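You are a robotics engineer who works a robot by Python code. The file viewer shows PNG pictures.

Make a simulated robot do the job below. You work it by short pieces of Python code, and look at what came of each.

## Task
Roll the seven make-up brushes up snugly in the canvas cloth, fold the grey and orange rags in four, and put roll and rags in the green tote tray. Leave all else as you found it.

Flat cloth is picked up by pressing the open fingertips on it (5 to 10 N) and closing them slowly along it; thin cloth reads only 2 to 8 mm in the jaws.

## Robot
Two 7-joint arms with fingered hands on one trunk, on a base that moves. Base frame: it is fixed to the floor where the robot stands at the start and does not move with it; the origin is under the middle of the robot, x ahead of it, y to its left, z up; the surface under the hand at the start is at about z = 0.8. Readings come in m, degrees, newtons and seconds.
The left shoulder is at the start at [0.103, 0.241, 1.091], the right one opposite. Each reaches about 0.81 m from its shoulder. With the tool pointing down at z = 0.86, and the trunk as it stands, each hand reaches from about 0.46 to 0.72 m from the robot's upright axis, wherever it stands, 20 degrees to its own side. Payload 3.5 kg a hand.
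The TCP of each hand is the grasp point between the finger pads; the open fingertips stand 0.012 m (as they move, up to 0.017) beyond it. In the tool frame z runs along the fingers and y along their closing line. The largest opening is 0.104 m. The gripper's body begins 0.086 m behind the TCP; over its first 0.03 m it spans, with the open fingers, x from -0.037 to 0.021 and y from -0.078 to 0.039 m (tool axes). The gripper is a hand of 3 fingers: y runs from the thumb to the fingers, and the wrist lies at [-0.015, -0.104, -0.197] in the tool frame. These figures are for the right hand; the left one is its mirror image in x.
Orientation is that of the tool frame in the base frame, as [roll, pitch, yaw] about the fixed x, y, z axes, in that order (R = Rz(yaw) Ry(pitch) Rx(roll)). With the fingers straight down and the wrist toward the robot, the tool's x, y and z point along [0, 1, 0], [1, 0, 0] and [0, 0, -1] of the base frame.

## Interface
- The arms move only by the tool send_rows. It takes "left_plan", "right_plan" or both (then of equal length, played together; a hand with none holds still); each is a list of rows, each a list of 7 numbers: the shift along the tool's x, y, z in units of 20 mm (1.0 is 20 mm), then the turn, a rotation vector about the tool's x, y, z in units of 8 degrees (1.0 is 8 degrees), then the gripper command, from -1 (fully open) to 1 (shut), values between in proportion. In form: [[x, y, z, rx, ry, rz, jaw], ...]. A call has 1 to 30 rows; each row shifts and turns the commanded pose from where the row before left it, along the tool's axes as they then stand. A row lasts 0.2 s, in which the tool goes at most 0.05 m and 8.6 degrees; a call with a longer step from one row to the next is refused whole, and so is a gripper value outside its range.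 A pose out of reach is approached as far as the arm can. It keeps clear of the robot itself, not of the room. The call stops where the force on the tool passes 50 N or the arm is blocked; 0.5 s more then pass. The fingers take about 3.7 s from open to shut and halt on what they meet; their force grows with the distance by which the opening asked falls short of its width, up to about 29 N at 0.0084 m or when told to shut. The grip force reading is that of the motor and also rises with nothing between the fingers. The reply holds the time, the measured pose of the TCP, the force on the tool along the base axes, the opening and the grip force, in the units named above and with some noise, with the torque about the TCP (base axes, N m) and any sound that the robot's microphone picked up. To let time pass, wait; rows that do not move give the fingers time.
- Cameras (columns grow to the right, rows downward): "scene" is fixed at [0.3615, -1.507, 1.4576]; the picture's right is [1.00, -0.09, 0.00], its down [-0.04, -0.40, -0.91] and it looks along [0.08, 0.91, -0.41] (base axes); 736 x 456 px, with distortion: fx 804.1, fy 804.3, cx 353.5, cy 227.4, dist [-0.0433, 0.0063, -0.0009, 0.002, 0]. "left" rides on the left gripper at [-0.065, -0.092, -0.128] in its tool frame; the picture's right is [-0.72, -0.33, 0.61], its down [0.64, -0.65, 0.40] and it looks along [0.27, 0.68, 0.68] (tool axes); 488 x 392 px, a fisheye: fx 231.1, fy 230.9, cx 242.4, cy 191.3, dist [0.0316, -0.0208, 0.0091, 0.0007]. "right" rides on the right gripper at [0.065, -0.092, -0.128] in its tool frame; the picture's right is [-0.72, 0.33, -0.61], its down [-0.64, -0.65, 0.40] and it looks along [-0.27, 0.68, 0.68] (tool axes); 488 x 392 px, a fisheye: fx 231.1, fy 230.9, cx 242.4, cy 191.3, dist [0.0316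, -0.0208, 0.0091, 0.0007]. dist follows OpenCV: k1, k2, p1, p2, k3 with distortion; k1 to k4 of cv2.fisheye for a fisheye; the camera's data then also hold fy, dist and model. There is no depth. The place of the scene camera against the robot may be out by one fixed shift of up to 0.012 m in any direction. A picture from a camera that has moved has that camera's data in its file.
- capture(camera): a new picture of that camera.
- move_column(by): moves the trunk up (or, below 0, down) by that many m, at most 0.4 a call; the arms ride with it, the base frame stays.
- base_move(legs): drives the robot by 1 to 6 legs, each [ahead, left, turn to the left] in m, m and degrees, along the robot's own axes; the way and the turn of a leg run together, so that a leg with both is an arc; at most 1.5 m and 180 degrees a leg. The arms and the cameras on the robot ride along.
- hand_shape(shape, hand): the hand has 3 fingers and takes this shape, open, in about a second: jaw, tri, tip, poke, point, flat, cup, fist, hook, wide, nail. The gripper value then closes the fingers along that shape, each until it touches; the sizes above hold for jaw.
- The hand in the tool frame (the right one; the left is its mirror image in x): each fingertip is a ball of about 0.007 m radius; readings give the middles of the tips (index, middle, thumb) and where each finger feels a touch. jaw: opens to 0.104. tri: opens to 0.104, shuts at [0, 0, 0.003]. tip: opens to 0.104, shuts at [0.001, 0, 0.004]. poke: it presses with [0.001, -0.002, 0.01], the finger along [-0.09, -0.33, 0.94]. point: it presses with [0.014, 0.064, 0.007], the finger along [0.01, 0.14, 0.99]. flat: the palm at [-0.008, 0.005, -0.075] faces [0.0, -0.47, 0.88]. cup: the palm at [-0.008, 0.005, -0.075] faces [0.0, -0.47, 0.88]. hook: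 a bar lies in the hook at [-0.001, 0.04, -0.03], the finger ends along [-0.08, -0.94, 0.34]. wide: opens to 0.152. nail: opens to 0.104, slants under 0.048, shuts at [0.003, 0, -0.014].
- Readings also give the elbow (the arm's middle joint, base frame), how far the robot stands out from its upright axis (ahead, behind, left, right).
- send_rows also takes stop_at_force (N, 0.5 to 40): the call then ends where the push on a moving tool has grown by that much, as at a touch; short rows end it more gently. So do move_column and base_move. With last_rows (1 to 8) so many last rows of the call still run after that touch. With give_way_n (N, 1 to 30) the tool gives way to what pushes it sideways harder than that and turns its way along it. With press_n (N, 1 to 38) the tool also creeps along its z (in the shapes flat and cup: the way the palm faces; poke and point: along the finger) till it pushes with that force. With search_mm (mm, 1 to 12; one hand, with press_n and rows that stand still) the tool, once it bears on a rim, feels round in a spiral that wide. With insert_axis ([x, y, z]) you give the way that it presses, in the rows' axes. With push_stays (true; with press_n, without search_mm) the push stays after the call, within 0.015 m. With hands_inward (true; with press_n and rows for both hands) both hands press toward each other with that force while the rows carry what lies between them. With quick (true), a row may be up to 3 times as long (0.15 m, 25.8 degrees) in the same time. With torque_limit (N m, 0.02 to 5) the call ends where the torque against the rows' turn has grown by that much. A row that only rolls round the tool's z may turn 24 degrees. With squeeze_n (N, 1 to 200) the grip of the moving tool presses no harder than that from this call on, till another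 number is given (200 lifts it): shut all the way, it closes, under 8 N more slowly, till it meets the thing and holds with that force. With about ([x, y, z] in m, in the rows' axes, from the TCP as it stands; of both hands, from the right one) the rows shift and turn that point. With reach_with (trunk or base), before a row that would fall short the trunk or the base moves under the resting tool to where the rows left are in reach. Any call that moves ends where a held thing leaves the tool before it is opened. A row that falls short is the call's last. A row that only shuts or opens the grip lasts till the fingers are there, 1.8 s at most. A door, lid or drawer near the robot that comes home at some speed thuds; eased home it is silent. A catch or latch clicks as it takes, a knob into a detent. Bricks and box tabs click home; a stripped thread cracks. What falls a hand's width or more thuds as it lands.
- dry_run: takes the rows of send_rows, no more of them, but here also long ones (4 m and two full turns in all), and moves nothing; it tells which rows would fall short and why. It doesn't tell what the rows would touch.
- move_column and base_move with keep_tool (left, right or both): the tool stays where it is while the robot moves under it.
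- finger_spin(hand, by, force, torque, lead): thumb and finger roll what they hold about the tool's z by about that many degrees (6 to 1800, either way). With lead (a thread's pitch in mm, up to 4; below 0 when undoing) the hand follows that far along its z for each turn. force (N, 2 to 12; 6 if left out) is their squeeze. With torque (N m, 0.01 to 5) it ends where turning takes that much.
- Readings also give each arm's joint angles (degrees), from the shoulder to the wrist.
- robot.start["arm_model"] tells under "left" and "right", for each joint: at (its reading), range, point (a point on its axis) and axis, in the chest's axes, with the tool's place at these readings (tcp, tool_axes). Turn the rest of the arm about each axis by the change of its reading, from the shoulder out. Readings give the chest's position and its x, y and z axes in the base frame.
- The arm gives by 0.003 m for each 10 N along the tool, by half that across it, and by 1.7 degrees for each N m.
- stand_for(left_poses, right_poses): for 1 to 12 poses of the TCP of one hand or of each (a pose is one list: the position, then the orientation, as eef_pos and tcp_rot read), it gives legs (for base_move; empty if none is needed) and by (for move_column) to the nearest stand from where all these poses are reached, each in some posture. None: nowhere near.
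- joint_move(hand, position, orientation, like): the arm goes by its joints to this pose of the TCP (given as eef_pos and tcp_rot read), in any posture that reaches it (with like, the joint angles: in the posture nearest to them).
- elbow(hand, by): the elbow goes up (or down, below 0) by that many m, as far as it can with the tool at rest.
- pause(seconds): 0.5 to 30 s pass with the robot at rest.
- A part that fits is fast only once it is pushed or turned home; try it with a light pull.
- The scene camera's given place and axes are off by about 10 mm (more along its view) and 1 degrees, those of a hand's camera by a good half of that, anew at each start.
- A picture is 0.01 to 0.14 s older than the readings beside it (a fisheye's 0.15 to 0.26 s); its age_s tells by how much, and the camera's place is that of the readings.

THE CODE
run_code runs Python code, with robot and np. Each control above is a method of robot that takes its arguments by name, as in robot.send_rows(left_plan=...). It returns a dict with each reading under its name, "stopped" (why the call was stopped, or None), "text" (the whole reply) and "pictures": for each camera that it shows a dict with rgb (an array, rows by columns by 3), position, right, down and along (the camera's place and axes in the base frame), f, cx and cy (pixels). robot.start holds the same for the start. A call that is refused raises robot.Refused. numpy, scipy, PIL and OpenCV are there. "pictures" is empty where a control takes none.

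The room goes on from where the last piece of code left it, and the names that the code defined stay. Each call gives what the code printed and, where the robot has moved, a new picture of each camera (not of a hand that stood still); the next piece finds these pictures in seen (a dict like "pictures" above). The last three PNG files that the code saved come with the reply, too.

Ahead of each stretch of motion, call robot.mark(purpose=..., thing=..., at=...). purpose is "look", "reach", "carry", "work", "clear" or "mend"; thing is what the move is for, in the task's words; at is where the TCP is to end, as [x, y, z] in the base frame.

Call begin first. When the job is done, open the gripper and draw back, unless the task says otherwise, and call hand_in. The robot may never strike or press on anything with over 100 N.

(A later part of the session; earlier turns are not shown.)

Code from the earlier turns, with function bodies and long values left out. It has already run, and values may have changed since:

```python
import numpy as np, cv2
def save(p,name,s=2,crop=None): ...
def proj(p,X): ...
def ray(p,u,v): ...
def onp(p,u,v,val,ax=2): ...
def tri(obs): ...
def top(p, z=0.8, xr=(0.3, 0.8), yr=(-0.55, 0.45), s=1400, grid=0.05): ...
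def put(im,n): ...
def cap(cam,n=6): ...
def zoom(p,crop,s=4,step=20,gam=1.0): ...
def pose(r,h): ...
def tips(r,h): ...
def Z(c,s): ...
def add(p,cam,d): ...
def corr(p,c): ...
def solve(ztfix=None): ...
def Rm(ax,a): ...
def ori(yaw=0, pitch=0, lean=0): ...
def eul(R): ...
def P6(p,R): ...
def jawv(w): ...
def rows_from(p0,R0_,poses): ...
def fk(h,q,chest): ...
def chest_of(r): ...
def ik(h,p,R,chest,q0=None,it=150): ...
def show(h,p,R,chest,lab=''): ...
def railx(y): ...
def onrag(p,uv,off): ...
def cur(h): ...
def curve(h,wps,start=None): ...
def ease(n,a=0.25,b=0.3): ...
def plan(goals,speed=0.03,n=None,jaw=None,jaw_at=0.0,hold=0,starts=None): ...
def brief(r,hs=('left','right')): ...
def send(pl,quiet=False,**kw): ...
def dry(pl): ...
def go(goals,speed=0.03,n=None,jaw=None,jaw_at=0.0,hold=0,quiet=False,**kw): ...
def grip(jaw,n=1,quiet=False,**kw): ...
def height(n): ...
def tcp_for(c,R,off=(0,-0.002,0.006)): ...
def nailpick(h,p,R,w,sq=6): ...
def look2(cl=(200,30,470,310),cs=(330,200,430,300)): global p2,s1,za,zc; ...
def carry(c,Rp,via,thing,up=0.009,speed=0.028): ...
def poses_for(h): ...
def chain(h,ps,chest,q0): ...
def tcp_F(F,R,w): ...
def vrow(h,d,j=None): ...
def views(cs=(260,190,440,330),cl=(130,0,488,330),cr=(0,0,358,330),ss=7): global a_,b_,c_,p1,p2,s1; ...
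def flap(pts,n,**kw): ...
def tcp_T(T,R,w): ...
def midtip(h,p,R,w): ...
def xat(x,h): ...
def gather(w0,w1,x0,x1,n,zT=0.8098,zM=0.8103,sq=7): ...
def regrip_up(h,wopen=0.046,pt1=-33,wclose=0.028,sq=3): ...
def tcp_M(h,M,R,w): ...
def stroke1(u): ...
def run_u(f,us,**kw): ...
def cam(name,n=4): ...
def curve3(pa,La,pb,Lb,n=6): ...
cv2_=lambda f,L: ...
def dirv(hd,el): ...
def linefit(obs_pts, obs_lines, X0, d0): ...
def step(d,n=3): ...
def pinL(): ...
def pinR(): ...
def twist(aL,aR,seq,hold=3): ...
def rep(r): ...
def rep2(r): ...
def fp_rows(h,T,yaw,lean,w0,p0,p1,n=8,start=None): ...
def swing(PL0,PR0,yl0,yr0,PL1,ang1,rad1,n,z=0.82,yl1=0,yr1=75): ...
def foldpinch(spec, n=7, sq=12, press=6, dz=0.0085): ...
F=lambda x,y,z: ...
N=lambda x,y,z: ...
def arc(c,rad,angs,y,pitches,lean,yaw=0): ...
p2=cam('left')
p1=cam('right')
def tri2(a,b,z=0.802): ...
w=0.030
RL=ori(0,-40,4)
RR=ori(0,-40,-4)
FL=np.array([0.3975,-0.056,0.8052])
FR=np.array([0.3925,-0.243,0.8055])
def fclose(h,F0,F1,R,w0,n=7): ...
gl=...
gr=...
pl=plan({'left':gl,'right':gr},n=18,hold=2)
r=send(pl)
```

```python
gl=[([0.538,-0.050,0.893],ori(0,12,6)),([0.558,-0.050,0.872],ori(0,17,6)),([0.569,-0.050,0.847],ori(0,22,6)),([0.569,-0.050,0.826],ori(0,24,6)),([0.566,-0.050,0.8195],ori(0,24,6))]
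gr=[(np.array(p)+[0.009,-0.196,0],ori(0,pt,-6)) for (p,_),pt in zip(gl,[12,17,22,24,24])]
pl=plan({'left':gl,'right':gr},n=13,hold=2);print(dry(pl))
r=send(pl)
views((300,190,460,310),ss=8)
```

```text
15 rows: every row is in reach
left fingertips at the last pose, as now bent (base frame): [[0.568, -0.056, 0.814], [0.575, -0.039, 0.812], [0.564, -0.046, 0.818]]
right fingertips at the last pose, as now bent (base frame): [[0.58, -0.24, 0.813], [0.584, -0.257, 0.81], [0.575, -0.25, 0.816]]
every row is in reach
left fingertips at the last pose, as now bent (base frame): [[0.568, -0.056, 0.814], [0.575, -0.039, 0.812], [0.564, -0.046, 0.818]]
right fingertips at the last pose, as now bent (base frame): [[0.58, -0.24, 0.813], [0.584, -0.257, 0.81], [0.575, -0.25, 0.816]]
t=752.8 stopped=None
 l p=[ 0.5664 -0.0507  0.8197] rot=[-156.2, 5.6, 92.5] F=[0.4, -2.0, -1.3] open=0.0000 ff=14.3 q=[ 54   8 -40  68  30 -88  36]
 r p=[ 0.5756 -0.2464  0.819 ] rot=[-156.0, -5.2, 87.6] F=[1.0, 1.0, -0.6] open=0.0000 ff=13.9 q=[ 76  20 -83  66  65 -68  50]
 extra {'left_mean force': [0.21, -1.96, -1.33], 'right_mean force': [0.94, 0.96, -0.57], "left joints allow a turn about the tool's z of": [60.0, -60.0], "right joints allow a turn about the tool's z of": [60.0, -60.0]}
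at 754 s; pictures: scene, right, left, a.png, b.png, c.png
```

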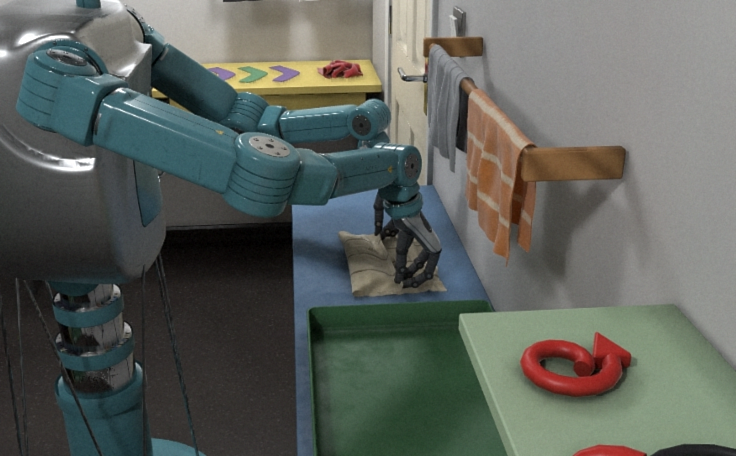

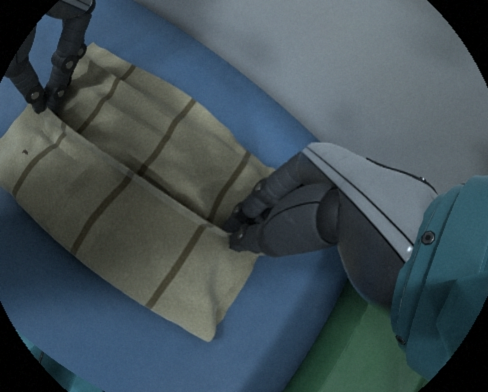

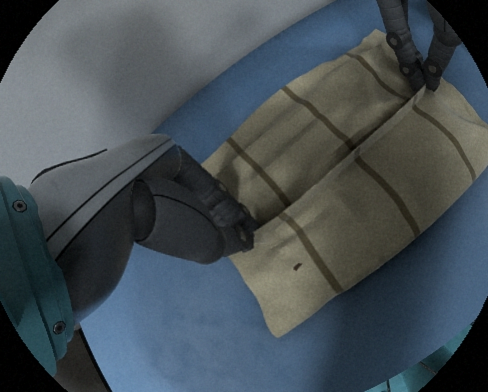

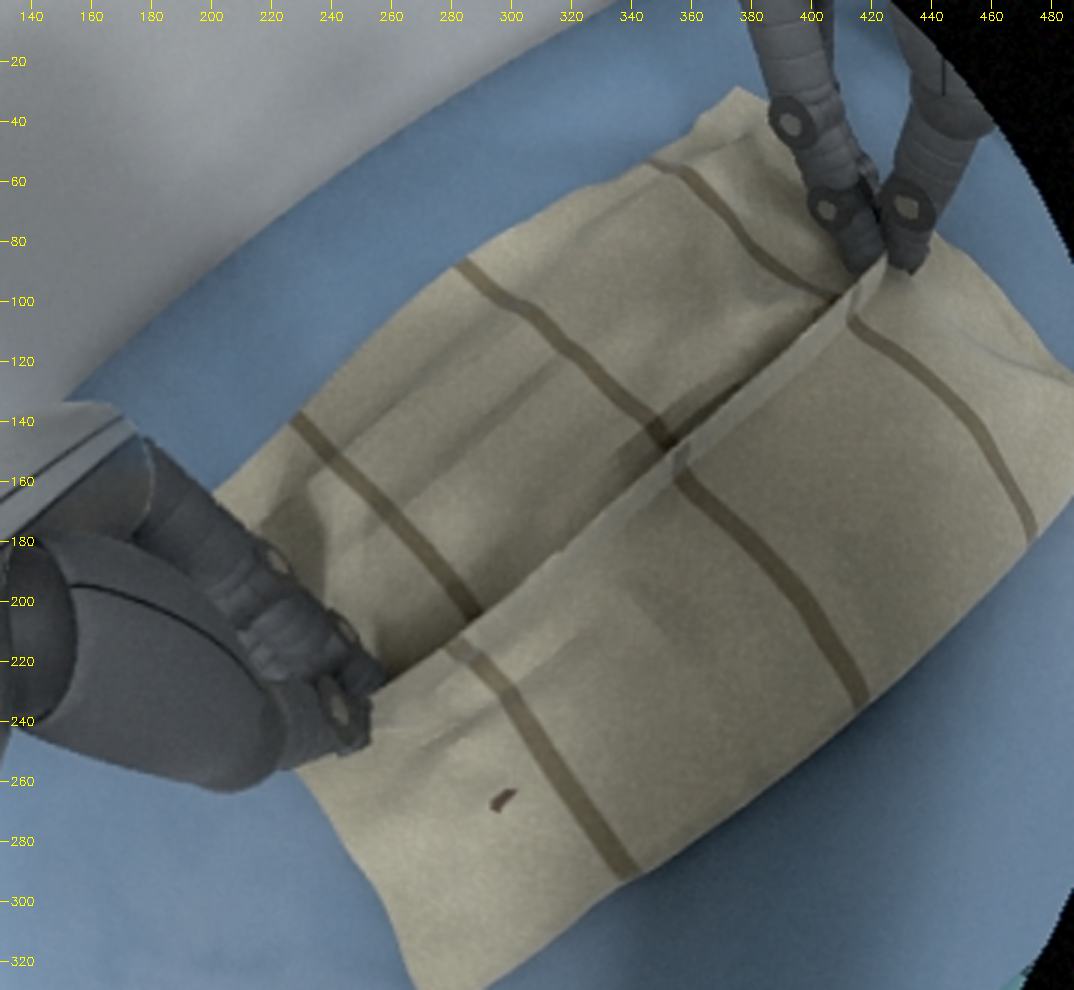

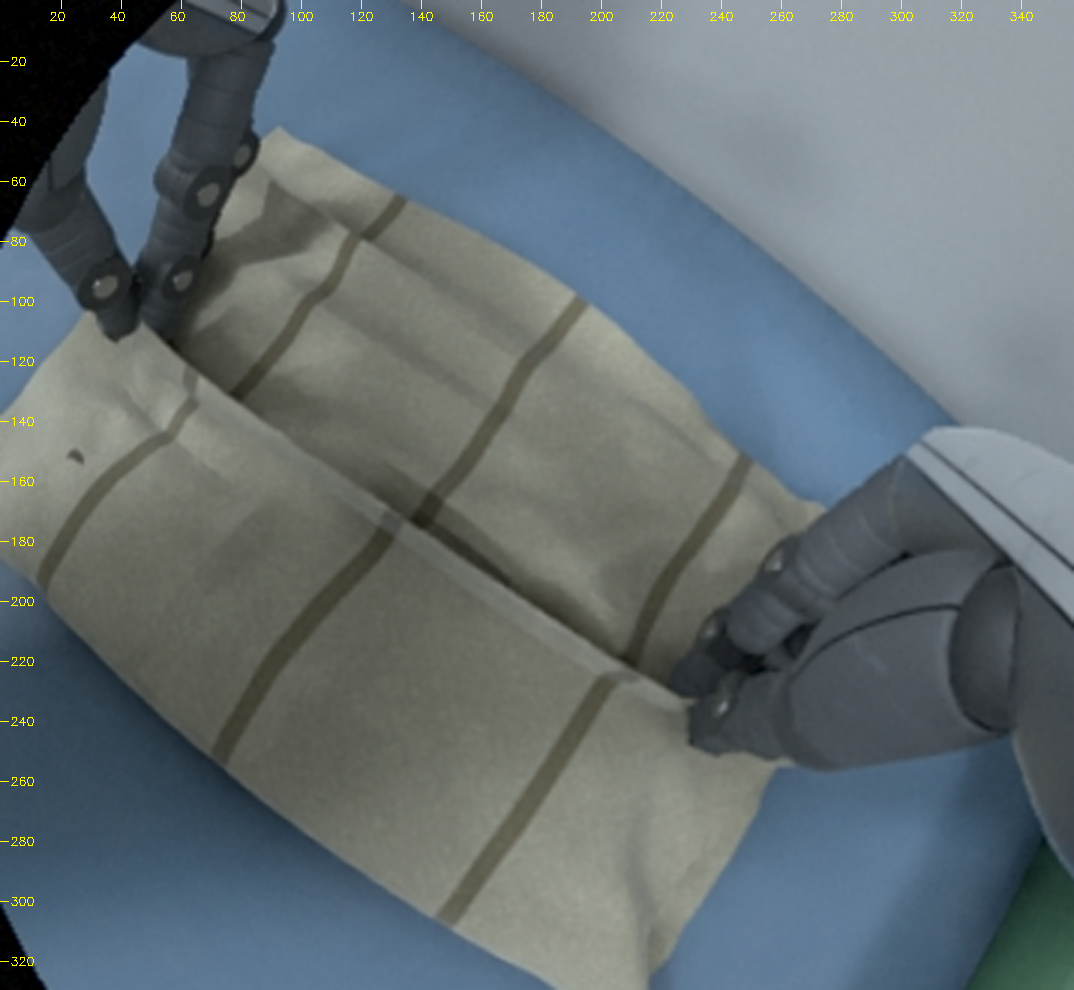

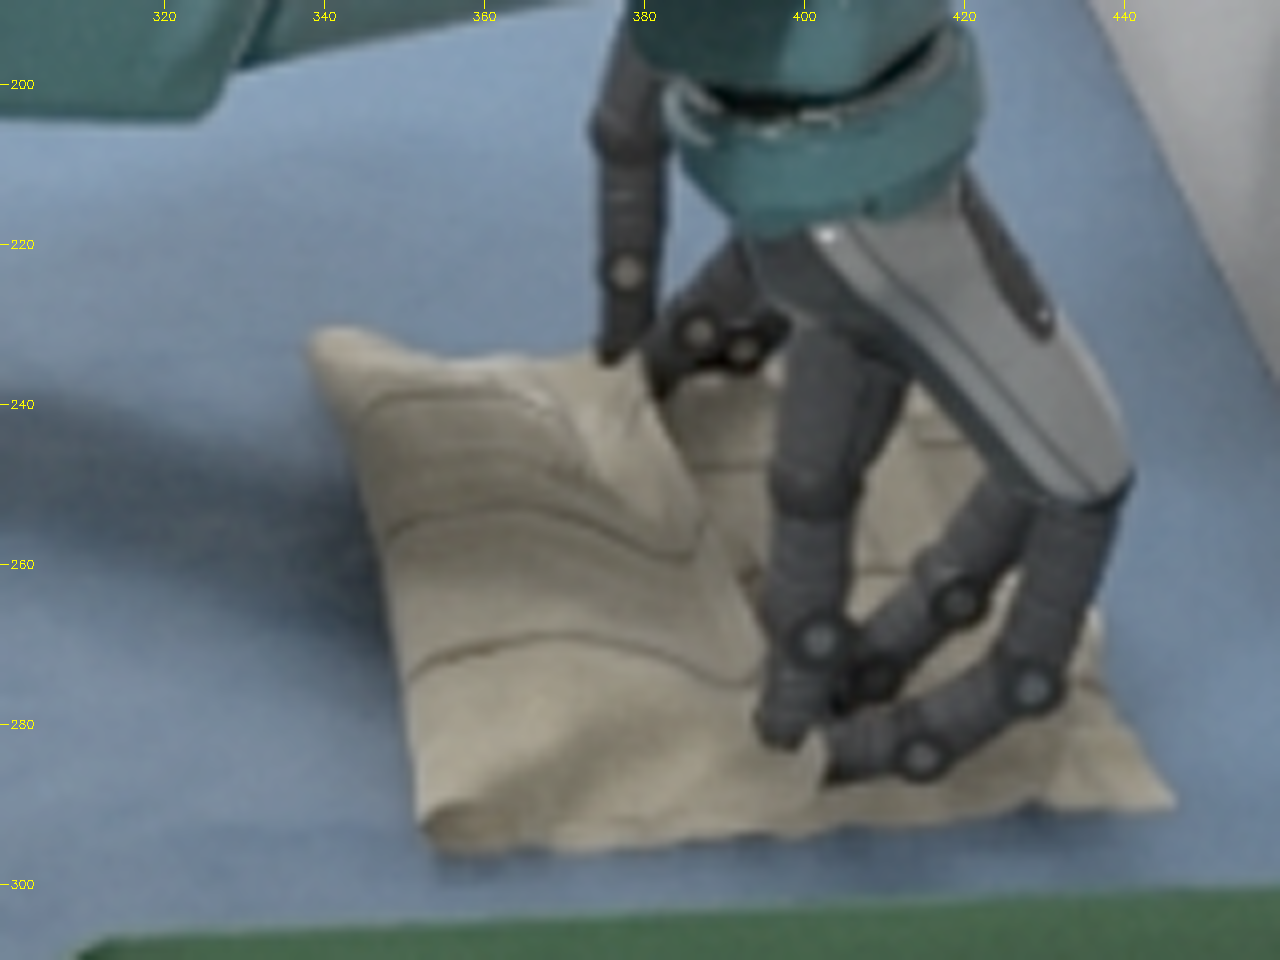

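```python
from scipy.interpolate import interp1d
def rayd(p,u,v):
    a=onp(p,u,v,0.5);o=np.array(p['position']);d=a-o;return o,d/np.linalg.norm(d)
def curve3(pa,A,pb,B):
    B=np.array(B,float);t=np.r_[0,np.cumsum(np.linalg.norm(np.diff(B,axis=0),axis=1))]
    Bd=interp1d(t,B,axis=0,kind='linear',fill_value='extrapolate')(np.linspace(-2,t[-1]+2,200))
    RB=[rayd(pb,*b) for b in Bd];out=[]
    for a in A:
        o,d=rayd(pa,*a);best=None
        for o2,d2 in RB:
            M=np.array([d,-d2]).T;s=np.linalg.lstsq(M,o2-o,rcond=None)[0]
            X1=o+s[0]*d;X2=o2+s[1]*d2;e=np.linalg.norm(X1-X2)
            if best is None or e<best[0]: best=(e,(X1+X2)/2)
        out.append([*best[1],best[0]])
    return np.array(out)
def La(P,s=3,o=(130,0)): return [(o[0]+u/s-0.5,o[1]+v/s-0.5) for u,v in P]
def Rb(P,s=3,o=(0,0)): return [(o[0]+u/s-0.5,o[1]+v/s-0.5) for u,v in P]
print(curve3(p2,La([(682,445),(680,480),(720,520),(770,572),(810,625),(840,670),(862,705)]),p1,Rb([(392,512),(380,545),(330,600),(285,650),(250,705),(222,762)])).round(4))
print(curve3(p2,La([(852,292),(852,320),(900,348),(950,388),(990,440),(1015,490),(1032,533)]),p1,Rb([(630,672),(605,685),(560,740),(520,800),(480,865),(448,922)])).round(4))
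print(curve3(p2,La([(455,642),(480,665),(510,692),(545,750),(590,815),(632,875)]),p1,Rb([(190,368),(190,405),(170,435),(120,470),(80,515),(55,555),(42,588)])).round(4))
print('tip',tri([(p2,*La([(503,800)])[0]),(p1,*Rb([(76,456)])[0])]))
print('far', tri([(p2,*La([(458,260)])[0]),(p1,*Rb([(583,298)])[0])]))
```

```text
[[ 0.57   -0.1518  0.8211  0.0002]
 [ 0.5662 -0.1502  0.8061  0.0001]
 [ 0.552  -0.1509  0.809   0.0002]
 [ 0.5345 -0.1506  0.8164  0.    ]
 [ 0.5194 -0.1504  0.8183  0.0002]
 [ 0.5066 -0.1507  0.8169  0.0001]
 [ 0.4961 -0.1513  0.8148  0.0002]]
[[ 0.5751 -0.2247  0.8118  0.0002]
 [ 0.5705 -0.2227  0.8049  0.0002]
 [ 0.5544 -0.2181  0.8189  0.    ]
 [ 0.5383 -0.2163  0.8263  0.    ]
 [ 0.5226 -0.2166  0.8254  0.0002]
 [ 0.5087 -0.2178  0.8196  0.0002]
 [ 0.4963 -0.2194  0.8128  0.0002]]
[[ 0.5649 -0.0815  0.8206  0.    ]
 [ 0.5586 -0.0821  0.8094  0.    ]
 [ 0.5487 -0.0847  0.812   0.    ]
 [ 0.5328 -0.0848  0.8213  0.    ]
 [ 0.5154 -0.0855  0.8248  0.0001]
 [ 0.4981 -0.0857  0.8214  0.0001]]
tip (array([ 0.5284, -0.071 ,  0.8222]), [array([0.2, 0.2]), array([ 0.1, -0.3])])
far (array([ 0.6611, -0.1476,  0.8015]), [array([-0.1, -0.1]), array([-0. ,  0.1])])
at 754 s; pictures: none, as the robot has not moved
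```

```python
robot.mark(purpose='clear',thing='canvas flap',at=[0.58,-0.06,0.845])
pl=plan({'left':[([0.567,-0.050,0.8235],ori(0,24,6))],'right':[([0.576,-0.246,0.823],ori(0,24,-6))]},n=3,jaw={'left':jawv(0.014),'right':jawv(0.014)},hold=1)
r=send(pl,quiet=True)
robot.mark(purpose='reach',thing='canvas flap in front of the brushes',at=[0.578,-0.095,0.845])
pl=plan({'left':[([0.577,-0.050,0.834],ori(0,20,6)),([0.582,-0.07,0.852],ori(0,10,11)),([0.579,-0.094,0.848],ori(0,4,15))],
         'right':[([0.586,-0.246,0.834],ori(0,20,-6)),([0.59,-0.225,0.852],ori(0,10,-11)),([0.584,-0.204,0.848],ori(0,4,-15))]},n=9,hold=1)
print(dry(pl))
r=send(pl)
views((300,190,460,310),ss=8)
```

```text
10 rows: every row is in reach
left fingertips at the last pose, as now bent (base frame): [[0.592, -0.101, 0.845], [0.592, -0.085, 0.84], [0.562, -0.095, 0.846]]
right fingertips at the last pose, as now bent (base frame): [[0.598, -0.197, 0.845], [0.597, -0.214, 0.84], [0.569, -0.203, 0.846]]
every row is in reach
left fingertips at the last pose, as now bent (base frame): [[0.592, -0.101, 0.845], [0.592, -0.085, 0.84], [0.562, -0.095, 0.846]]
right fingertips at the last pose, as now bent (base frame): [[0.598, -0.197, 0.845], [0.597, -0.214, 0.84], [0.569, -0.203, 0.846]]
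t=756.9 stopped=None
 l p=[ 0.5785 -0.0949  0.8481] rot=[-175.7, 15.2, 90.7] F=[0.2, 0.9, -0.4] open=0.0152 ff=0.1 q=[ 45  11 -41  87  21 -75  46]
 r p=[ 0.5834 -0.204   0.8478] rot=[-175.4, -14.9, 88.7] F=[1.1, 0.5, 0.9] open=0.0155 ff=0.1 q=[ 73  28 -84  87  43 -58  74]
 extra {"left joints allow a turn about the tool's z of": [100.0, -90.0], "right joints allow a turn about the tool's z of": [90.0, -30.0]}
at 757 s; pictures: scene, right, left, a.png, b.png, c.png
```

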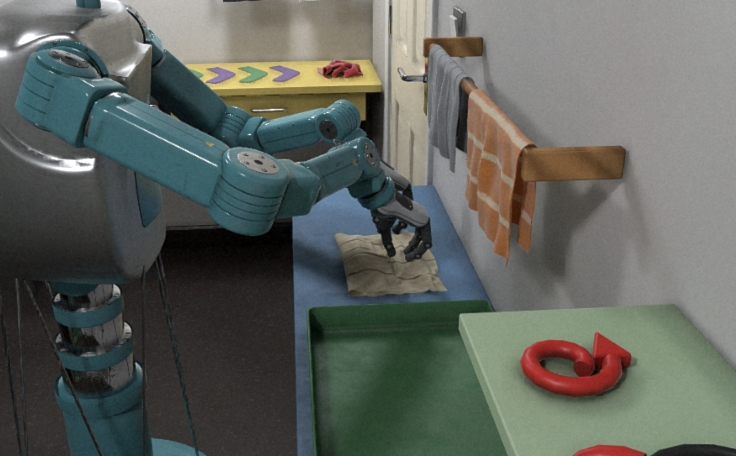

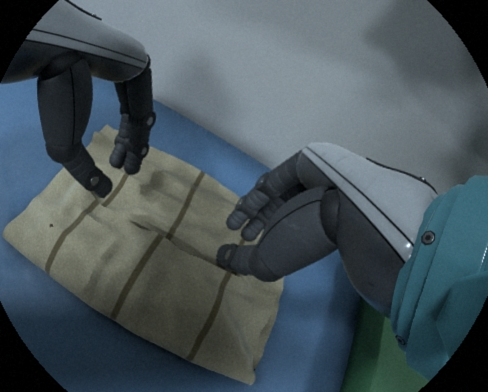

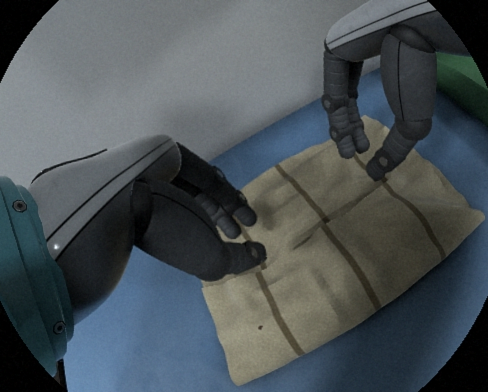

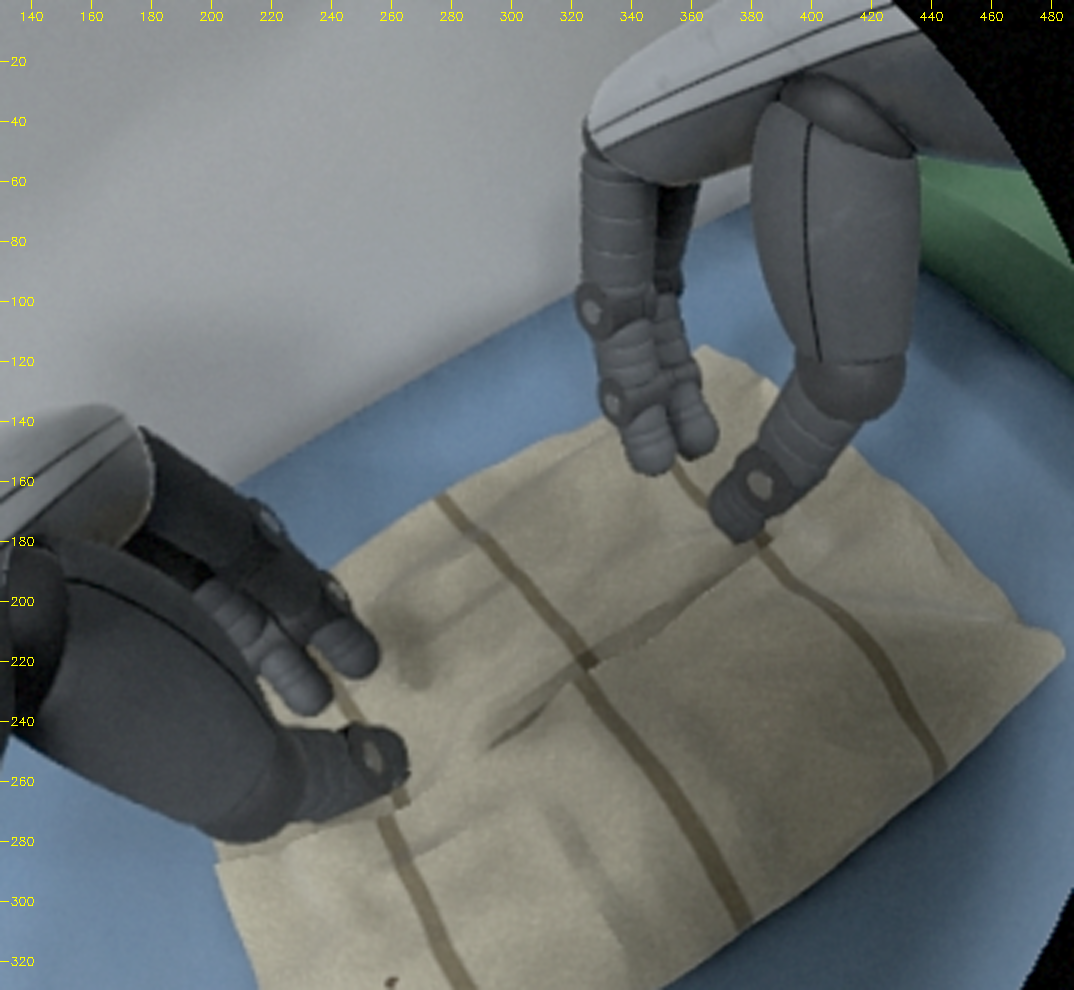

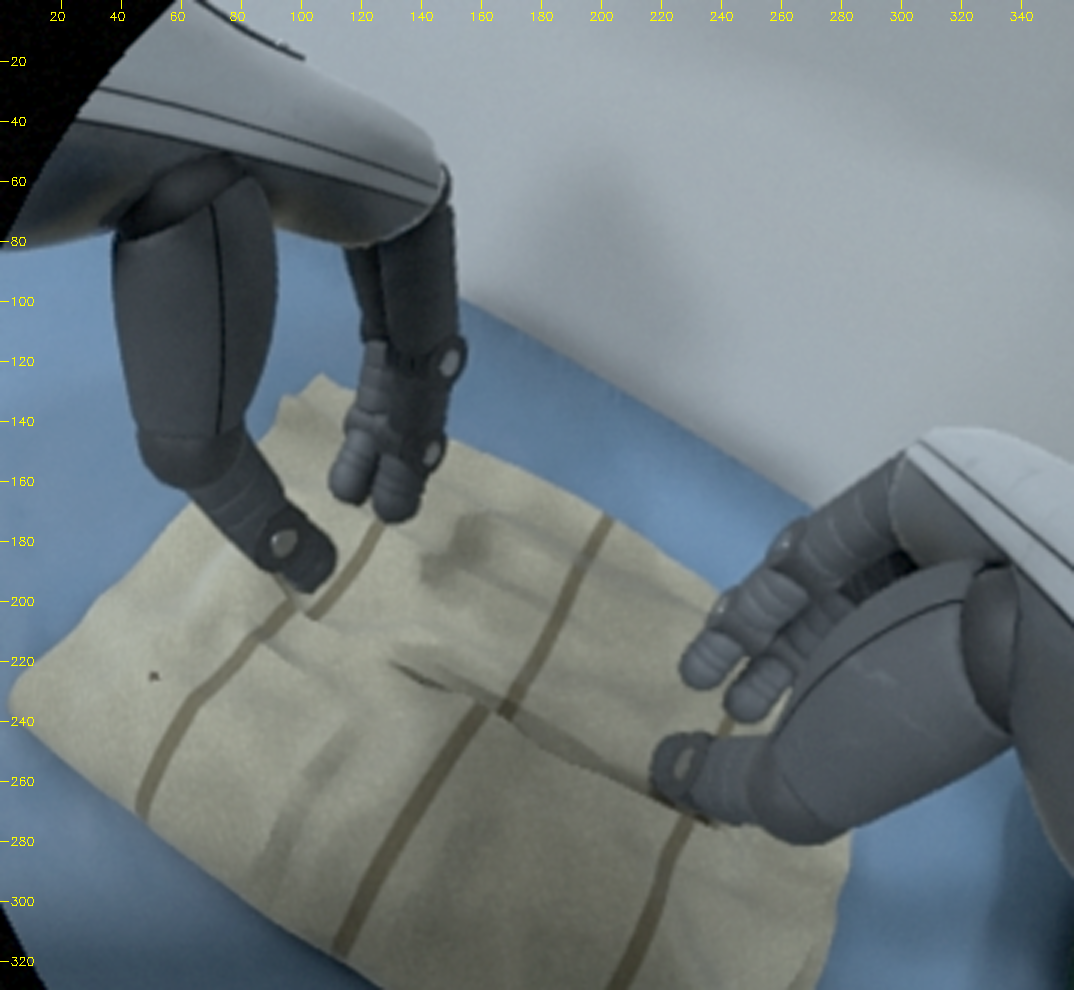

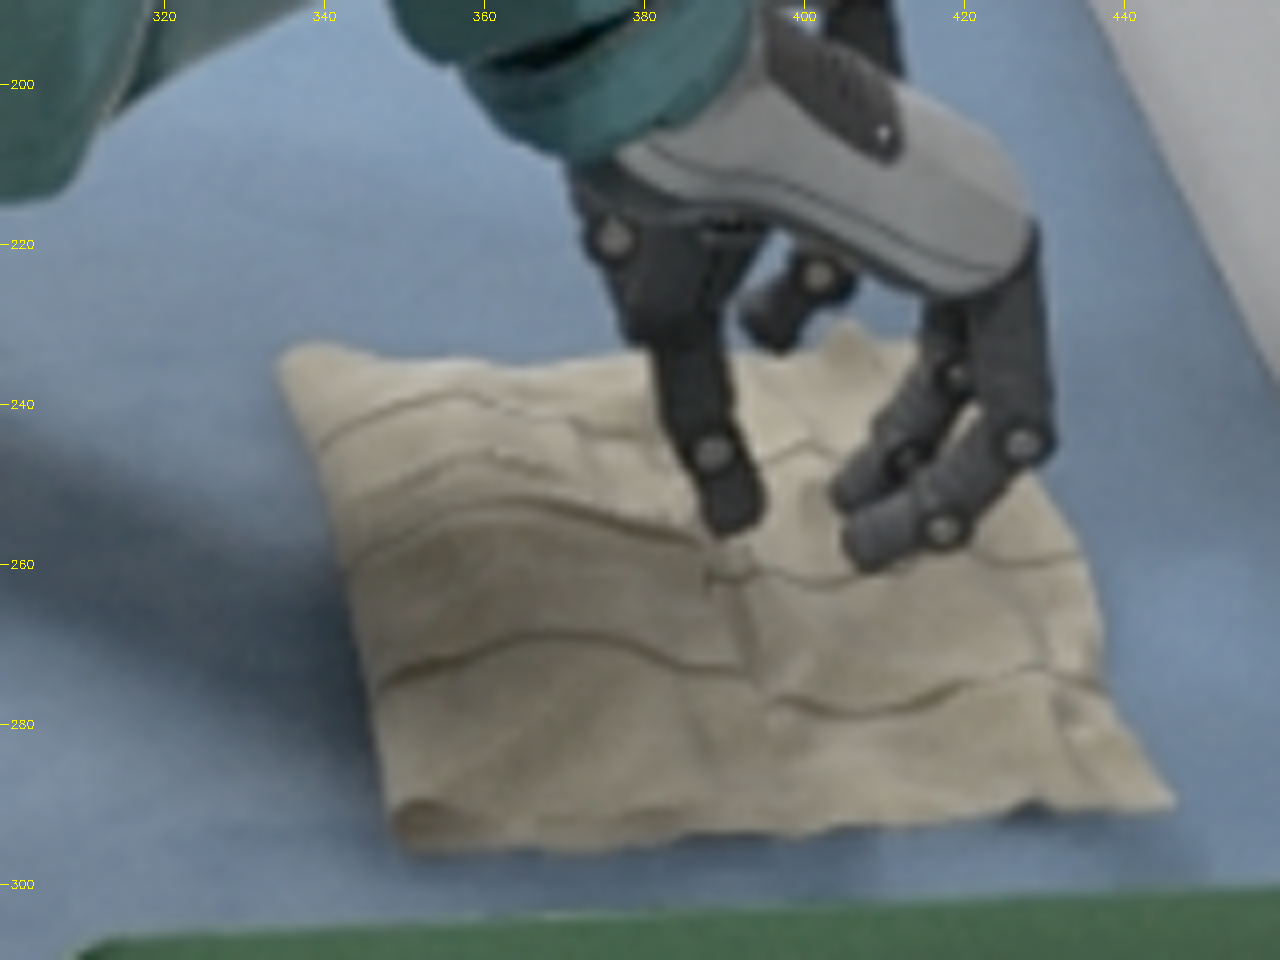

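```python
print(curve3(p2,La([(580,677),(610,715),(650,765),(690,825),(720,872),(745,920)]),p1,Rb([(484,707),(450,755),(410,815),(375,872),(340,950)])).round(4))
print(curve3(p2,La([(763,555),(790,587),(835,612),(875,655),(910,712),(940,768)]),p1,Rb([(686,820),(668,860),(655,915),(635,960),(615,990)])).round(4))
print(curve3(p2,La([(385,818),(402,860),(430,915),(460,985)]),p1,Rb([(292,600),(262,635),(225,670),(190,705),(165,755),(143,815)])).round(4))
A=top(p2,0.808,(0.44,0.70),(-0.31,0.02),2600,0.02);B=top(p1,0.808,(0.44,0.70),(-0.31,0.02),2600,0.02)
put(np.hstack([A,B]),'a.png')
```

```text
[[ 0.5684 -0.1506  0.8148  0.0001]
 [ 0.5529 -0.1506  0.8201  0.0001]
 [ 0.5343 -0.1508  0.8268  0.0002]
 [ 0.5165 -0.1507  0.8283  0.0002]
 [ 0.5035 -0.151   0.8265  0.    ]
 [ 0.4906 -0.1513  0.8191  0.0002]]
[[ 0.5695 -0.2181  0.8115  0.    ]
 [ 0.5569 -0.2182  0.8102  0.0001]
 [ 0.5398 -0.2176  0.8214  0.    ]
 [ 0.5237 -0.2183  0.8215  0.    ]
 [ 0.5084 -0.2164  0.8206  0.0047]
 [ 0.5    -0.2086  0.8379  0.0205]]
[[ 0.5597 -0.0864  0.8199  0.0001]
 [ 0.5475 -0.0855  0.8184  0.    ]
 [ 0.529  -0.0881  0.8286  0.0001]
 [ 0.5105 -0.0873  0.828   0.0001]]
at 757 s; pictures: a.png
```

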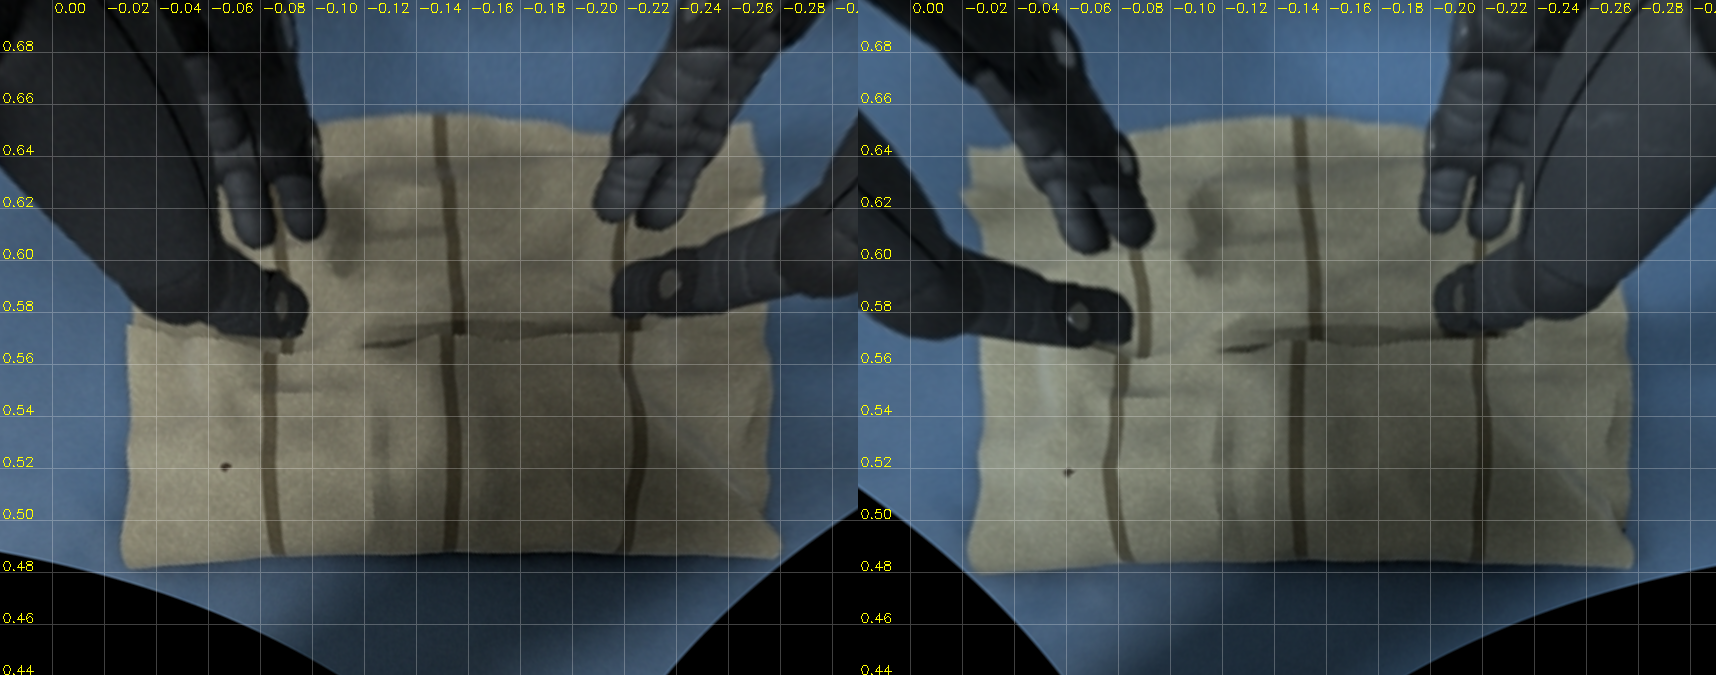

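```python
robot.mark(purpose='work',thing='canvas flap: tuck it round the brushes',at=[0.562,-0.095,0.815])
def tM(h,M,R,w): return np.array(M)-R@np.array([0.011 if h=='left' else -0.011,w/2+0.0075,0.004])
RL=ori(3,1.5,15);RR=ori(3,1.5,-15)
w=0.015
ML=np.array([0.5885,-0.084,0.8072]);MR=np.array([0.5985,-0.213,0.8072])
r=go({'left':[(tM('left',ML+[0,0,0.015],RL,w),RL),(tM('left',ML,RL,w),RL)],'right':[(tM('right',MR+[0,0,0.015],RR,w),RR),(tM('right',MR,RR,w),RR)]},n=8,hold=2)
for h in ('left','right'): print(tips(r,h).round(4).tolist())
views((300,190,460,310),ss=8,cl=(150,80,488,392),cr=(0,80,338,392))
```

```text
t=759.0 stopped=None
 l p=[ 0.5737 -0.094   0.815 ] rot=[-178.7, 14.8, 93.3] F=[1.1, 1.2, 2.9] open=0.0152 ff=0.1 q=[ 41  11 -42  87  14 -70  51]
 r p=[ 0.5843 -0.2043  0.8149] rot=[-178.9, -15.0, 92.7] F=[1.0, -0.4, 2.5] open=0.0159 ff=0.0 q=[ 70  28 -86  85  37 -50  74]
 extra {'left_mean force': [0.93, 0.9, 2.21], 'left_touch': [None, [0.0151, 0.0112, 0.0108], None], 'right_mean force': [0.93, 0.06, 1.9], 'right_touch': [None, [-0.015, 0.0124, 0.0117], None], "left joints allow a turn about the tool's z of": [100.0, -90.0], "right joints allow a turn about the tool's z of": [90.0, -30.0]}
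[[0.5884, -0.1003, 0.813], [0.5869, -0.0825, 0.8087], [0.5582, -0.0957, 0.8122]]
[[0.5975, -0.1973, 0.8124], [0.5984, -0.2132, 0.8084], [0.5701, -0.2046, 0.8122]]
at 759 s; pictures: scene, right, left, a.png, b.png, c.png
```

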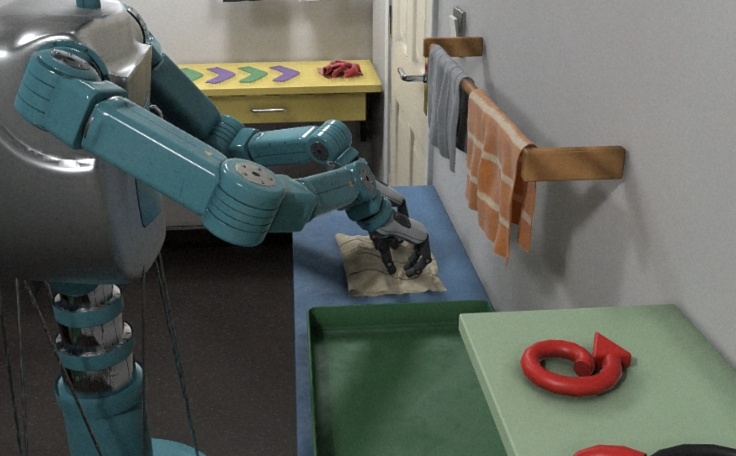

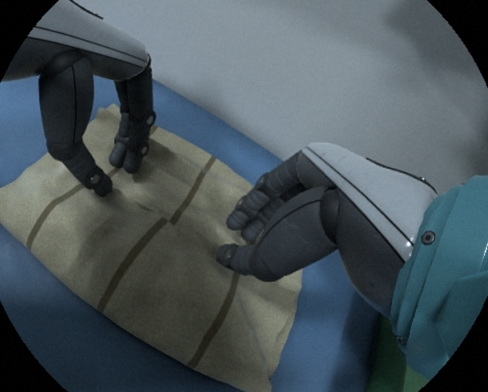

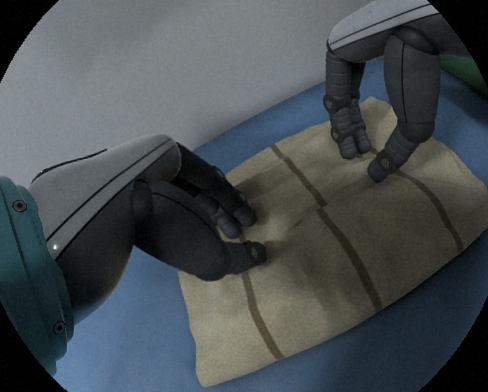

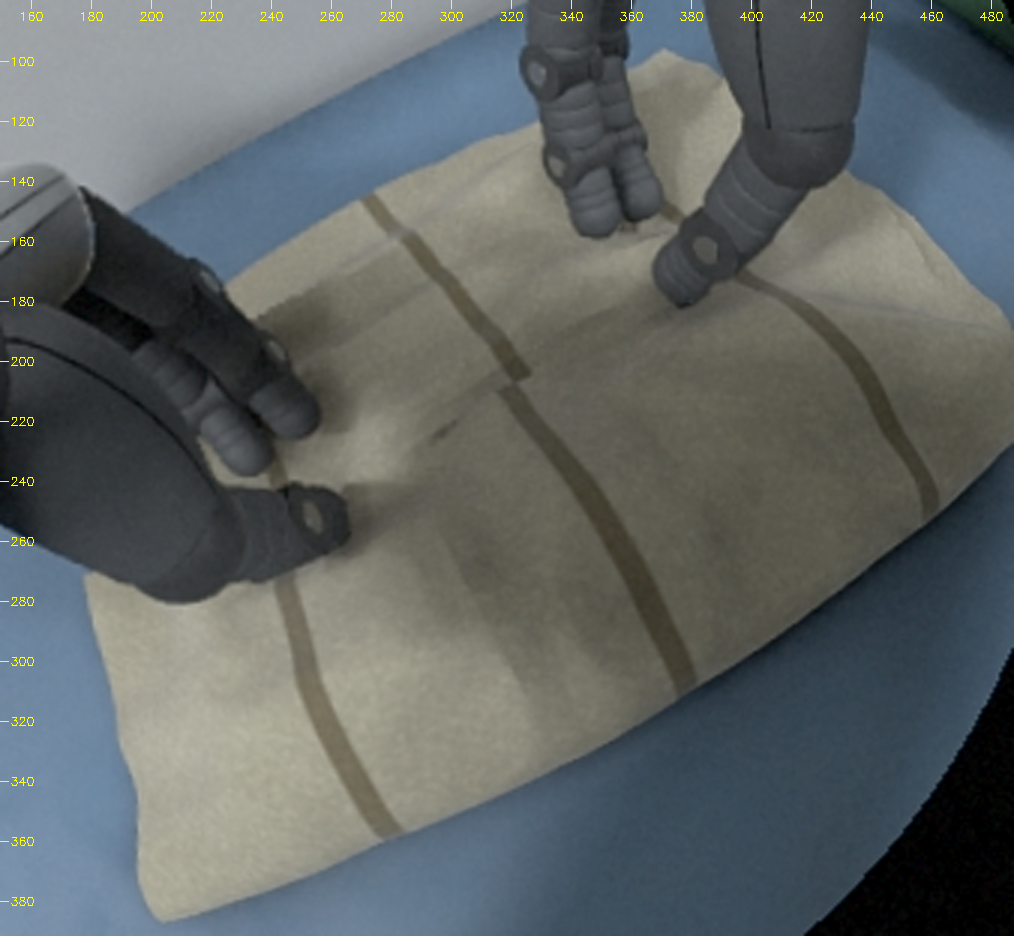

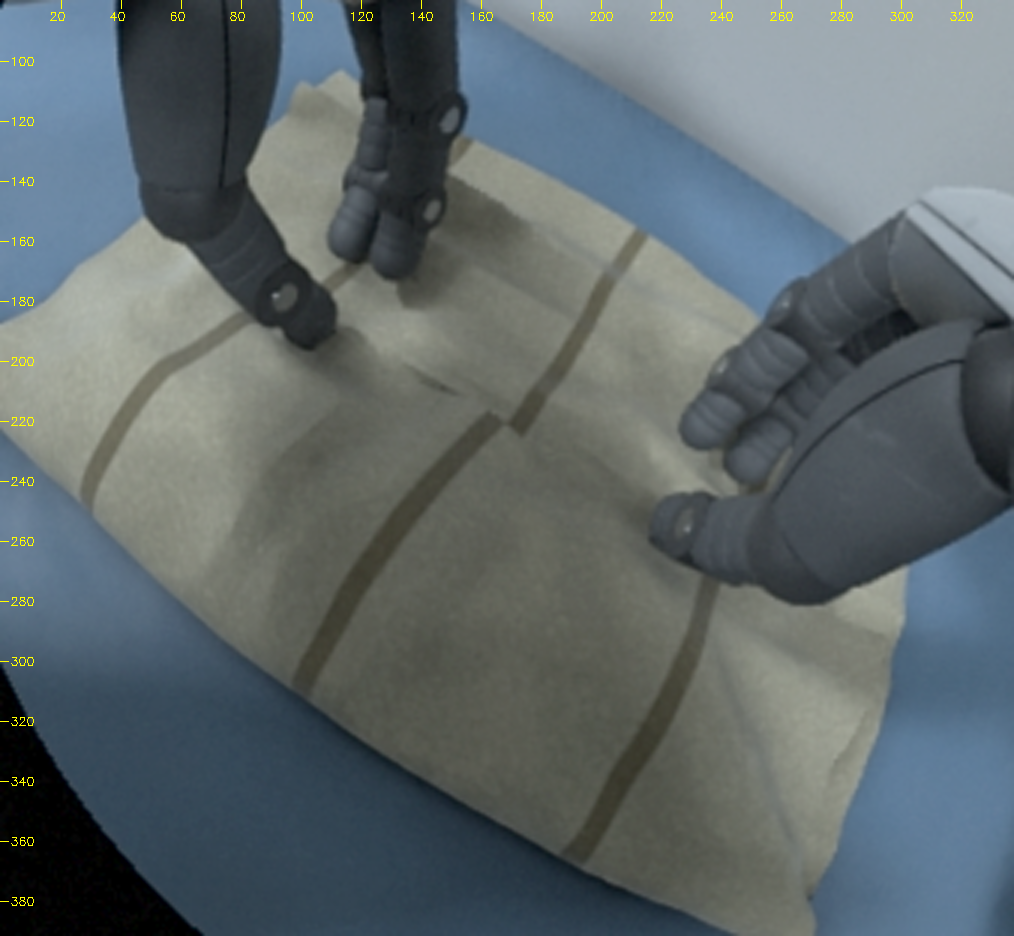

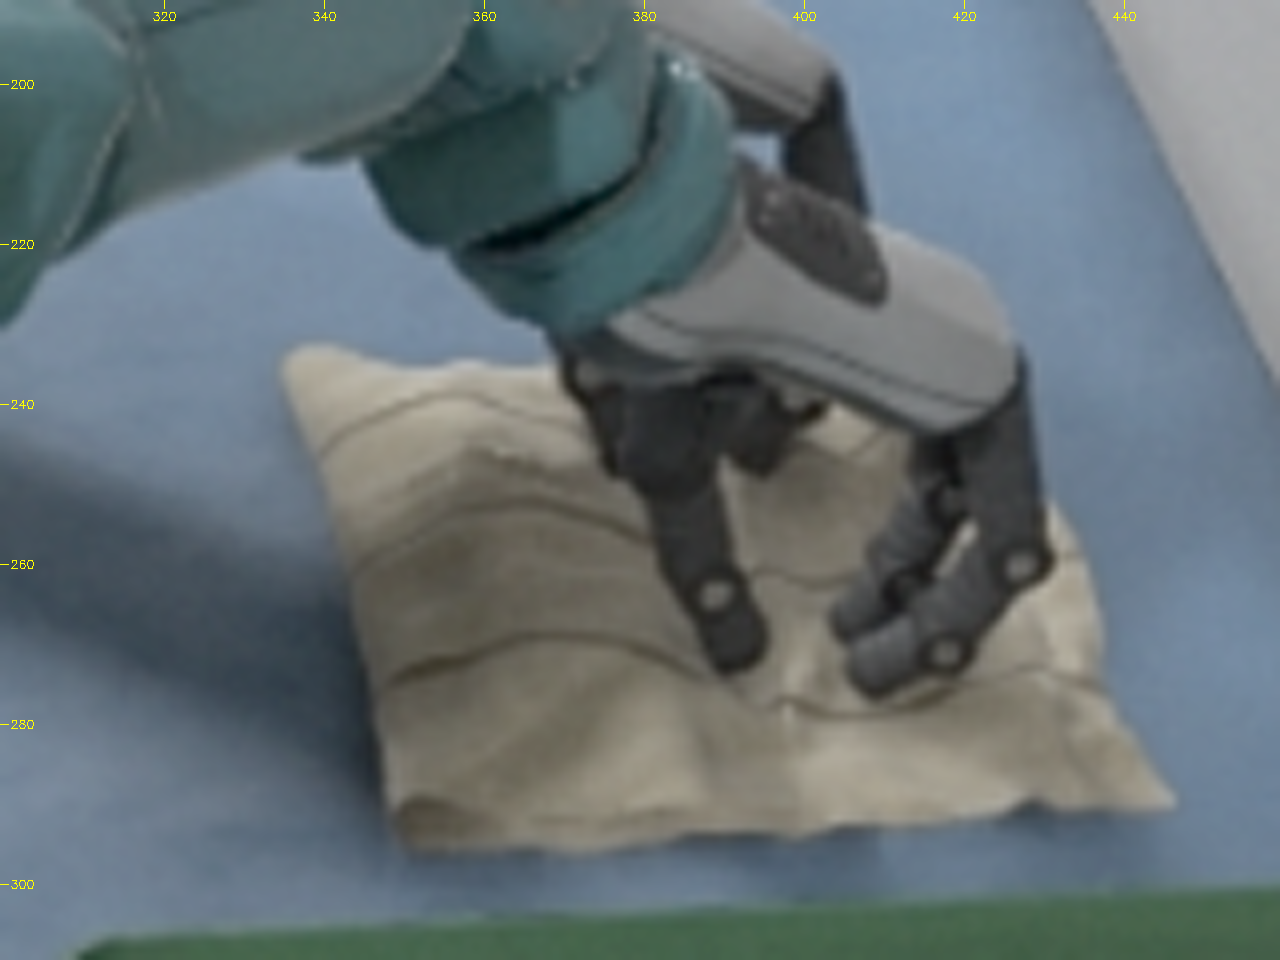

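```python
ML[2]=0.8060;MR[2]=0.8058
def mopen(h,M,R,w0,w1,n=8):
    ps=[(tM(h,M,R,w0+(w1-w0)*i/n),R,jawv(w0+(w1-w0)*i/n)) for i in range(1,n+1)]
    return rows_from(*cur(h),ps+[ps[-1]]*2)
r=send({'left_plan':mopen('left',ML,RL,w,0.037),'right_plan':mopen('right',MR,RR,w,0.041)})
for h in ('left','right'): print(tips(r,h).round(4).tolist())
views((300,190,460,310),ss=8,cl=(150,80,488,392),cr=(0,80,338,392))
```

```text
t=761.5 stopped=None
 l p=[ 0.5648 -0.0951  0.8153] rot=[-179.0, 14.8, 93.3] F=[1.0, 1.5, 4.0] open=0.0333 ff=0.0 q=[ 39  12 -42  90  12 -71  52]
 r p=[ 0.5704 -0.2046  0.8149] rot=[-178.7, -15.0, 92.6] F=[2.1, 0.0, 4.2] open=0.0355 ff=0.0 q=[ 69  29 -86  89  36 -52  76]
 extra {'left_mean force': [0.56, 1.22, 4.38], 'left_touch': [None, [0.0157, 0.0221, 0.011], None], 'right_mean force': [0.88, 0.42, 5.18], 'right_touch': [None, [-0.0148, 0.0278, 0.0104], None], "left joints allow a turn about the tool's z of": [110.0, -100.0], "right joints allow a turn about the tool's z of": [100.0, -30.0]}
[[0.5884, -0.1005, 0.8126], [0.5888, -0.084, 0.8092], [0.5423, -0.0972, 0.8123]]
[[0.5909, -0.1967, 0.8134], [0.5997, -0.2128, 0.8084], [0.5511, -0.204, 0.8141]]
at 762 s; pictures: scene, right, left, a.png, b.png, c.png
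```

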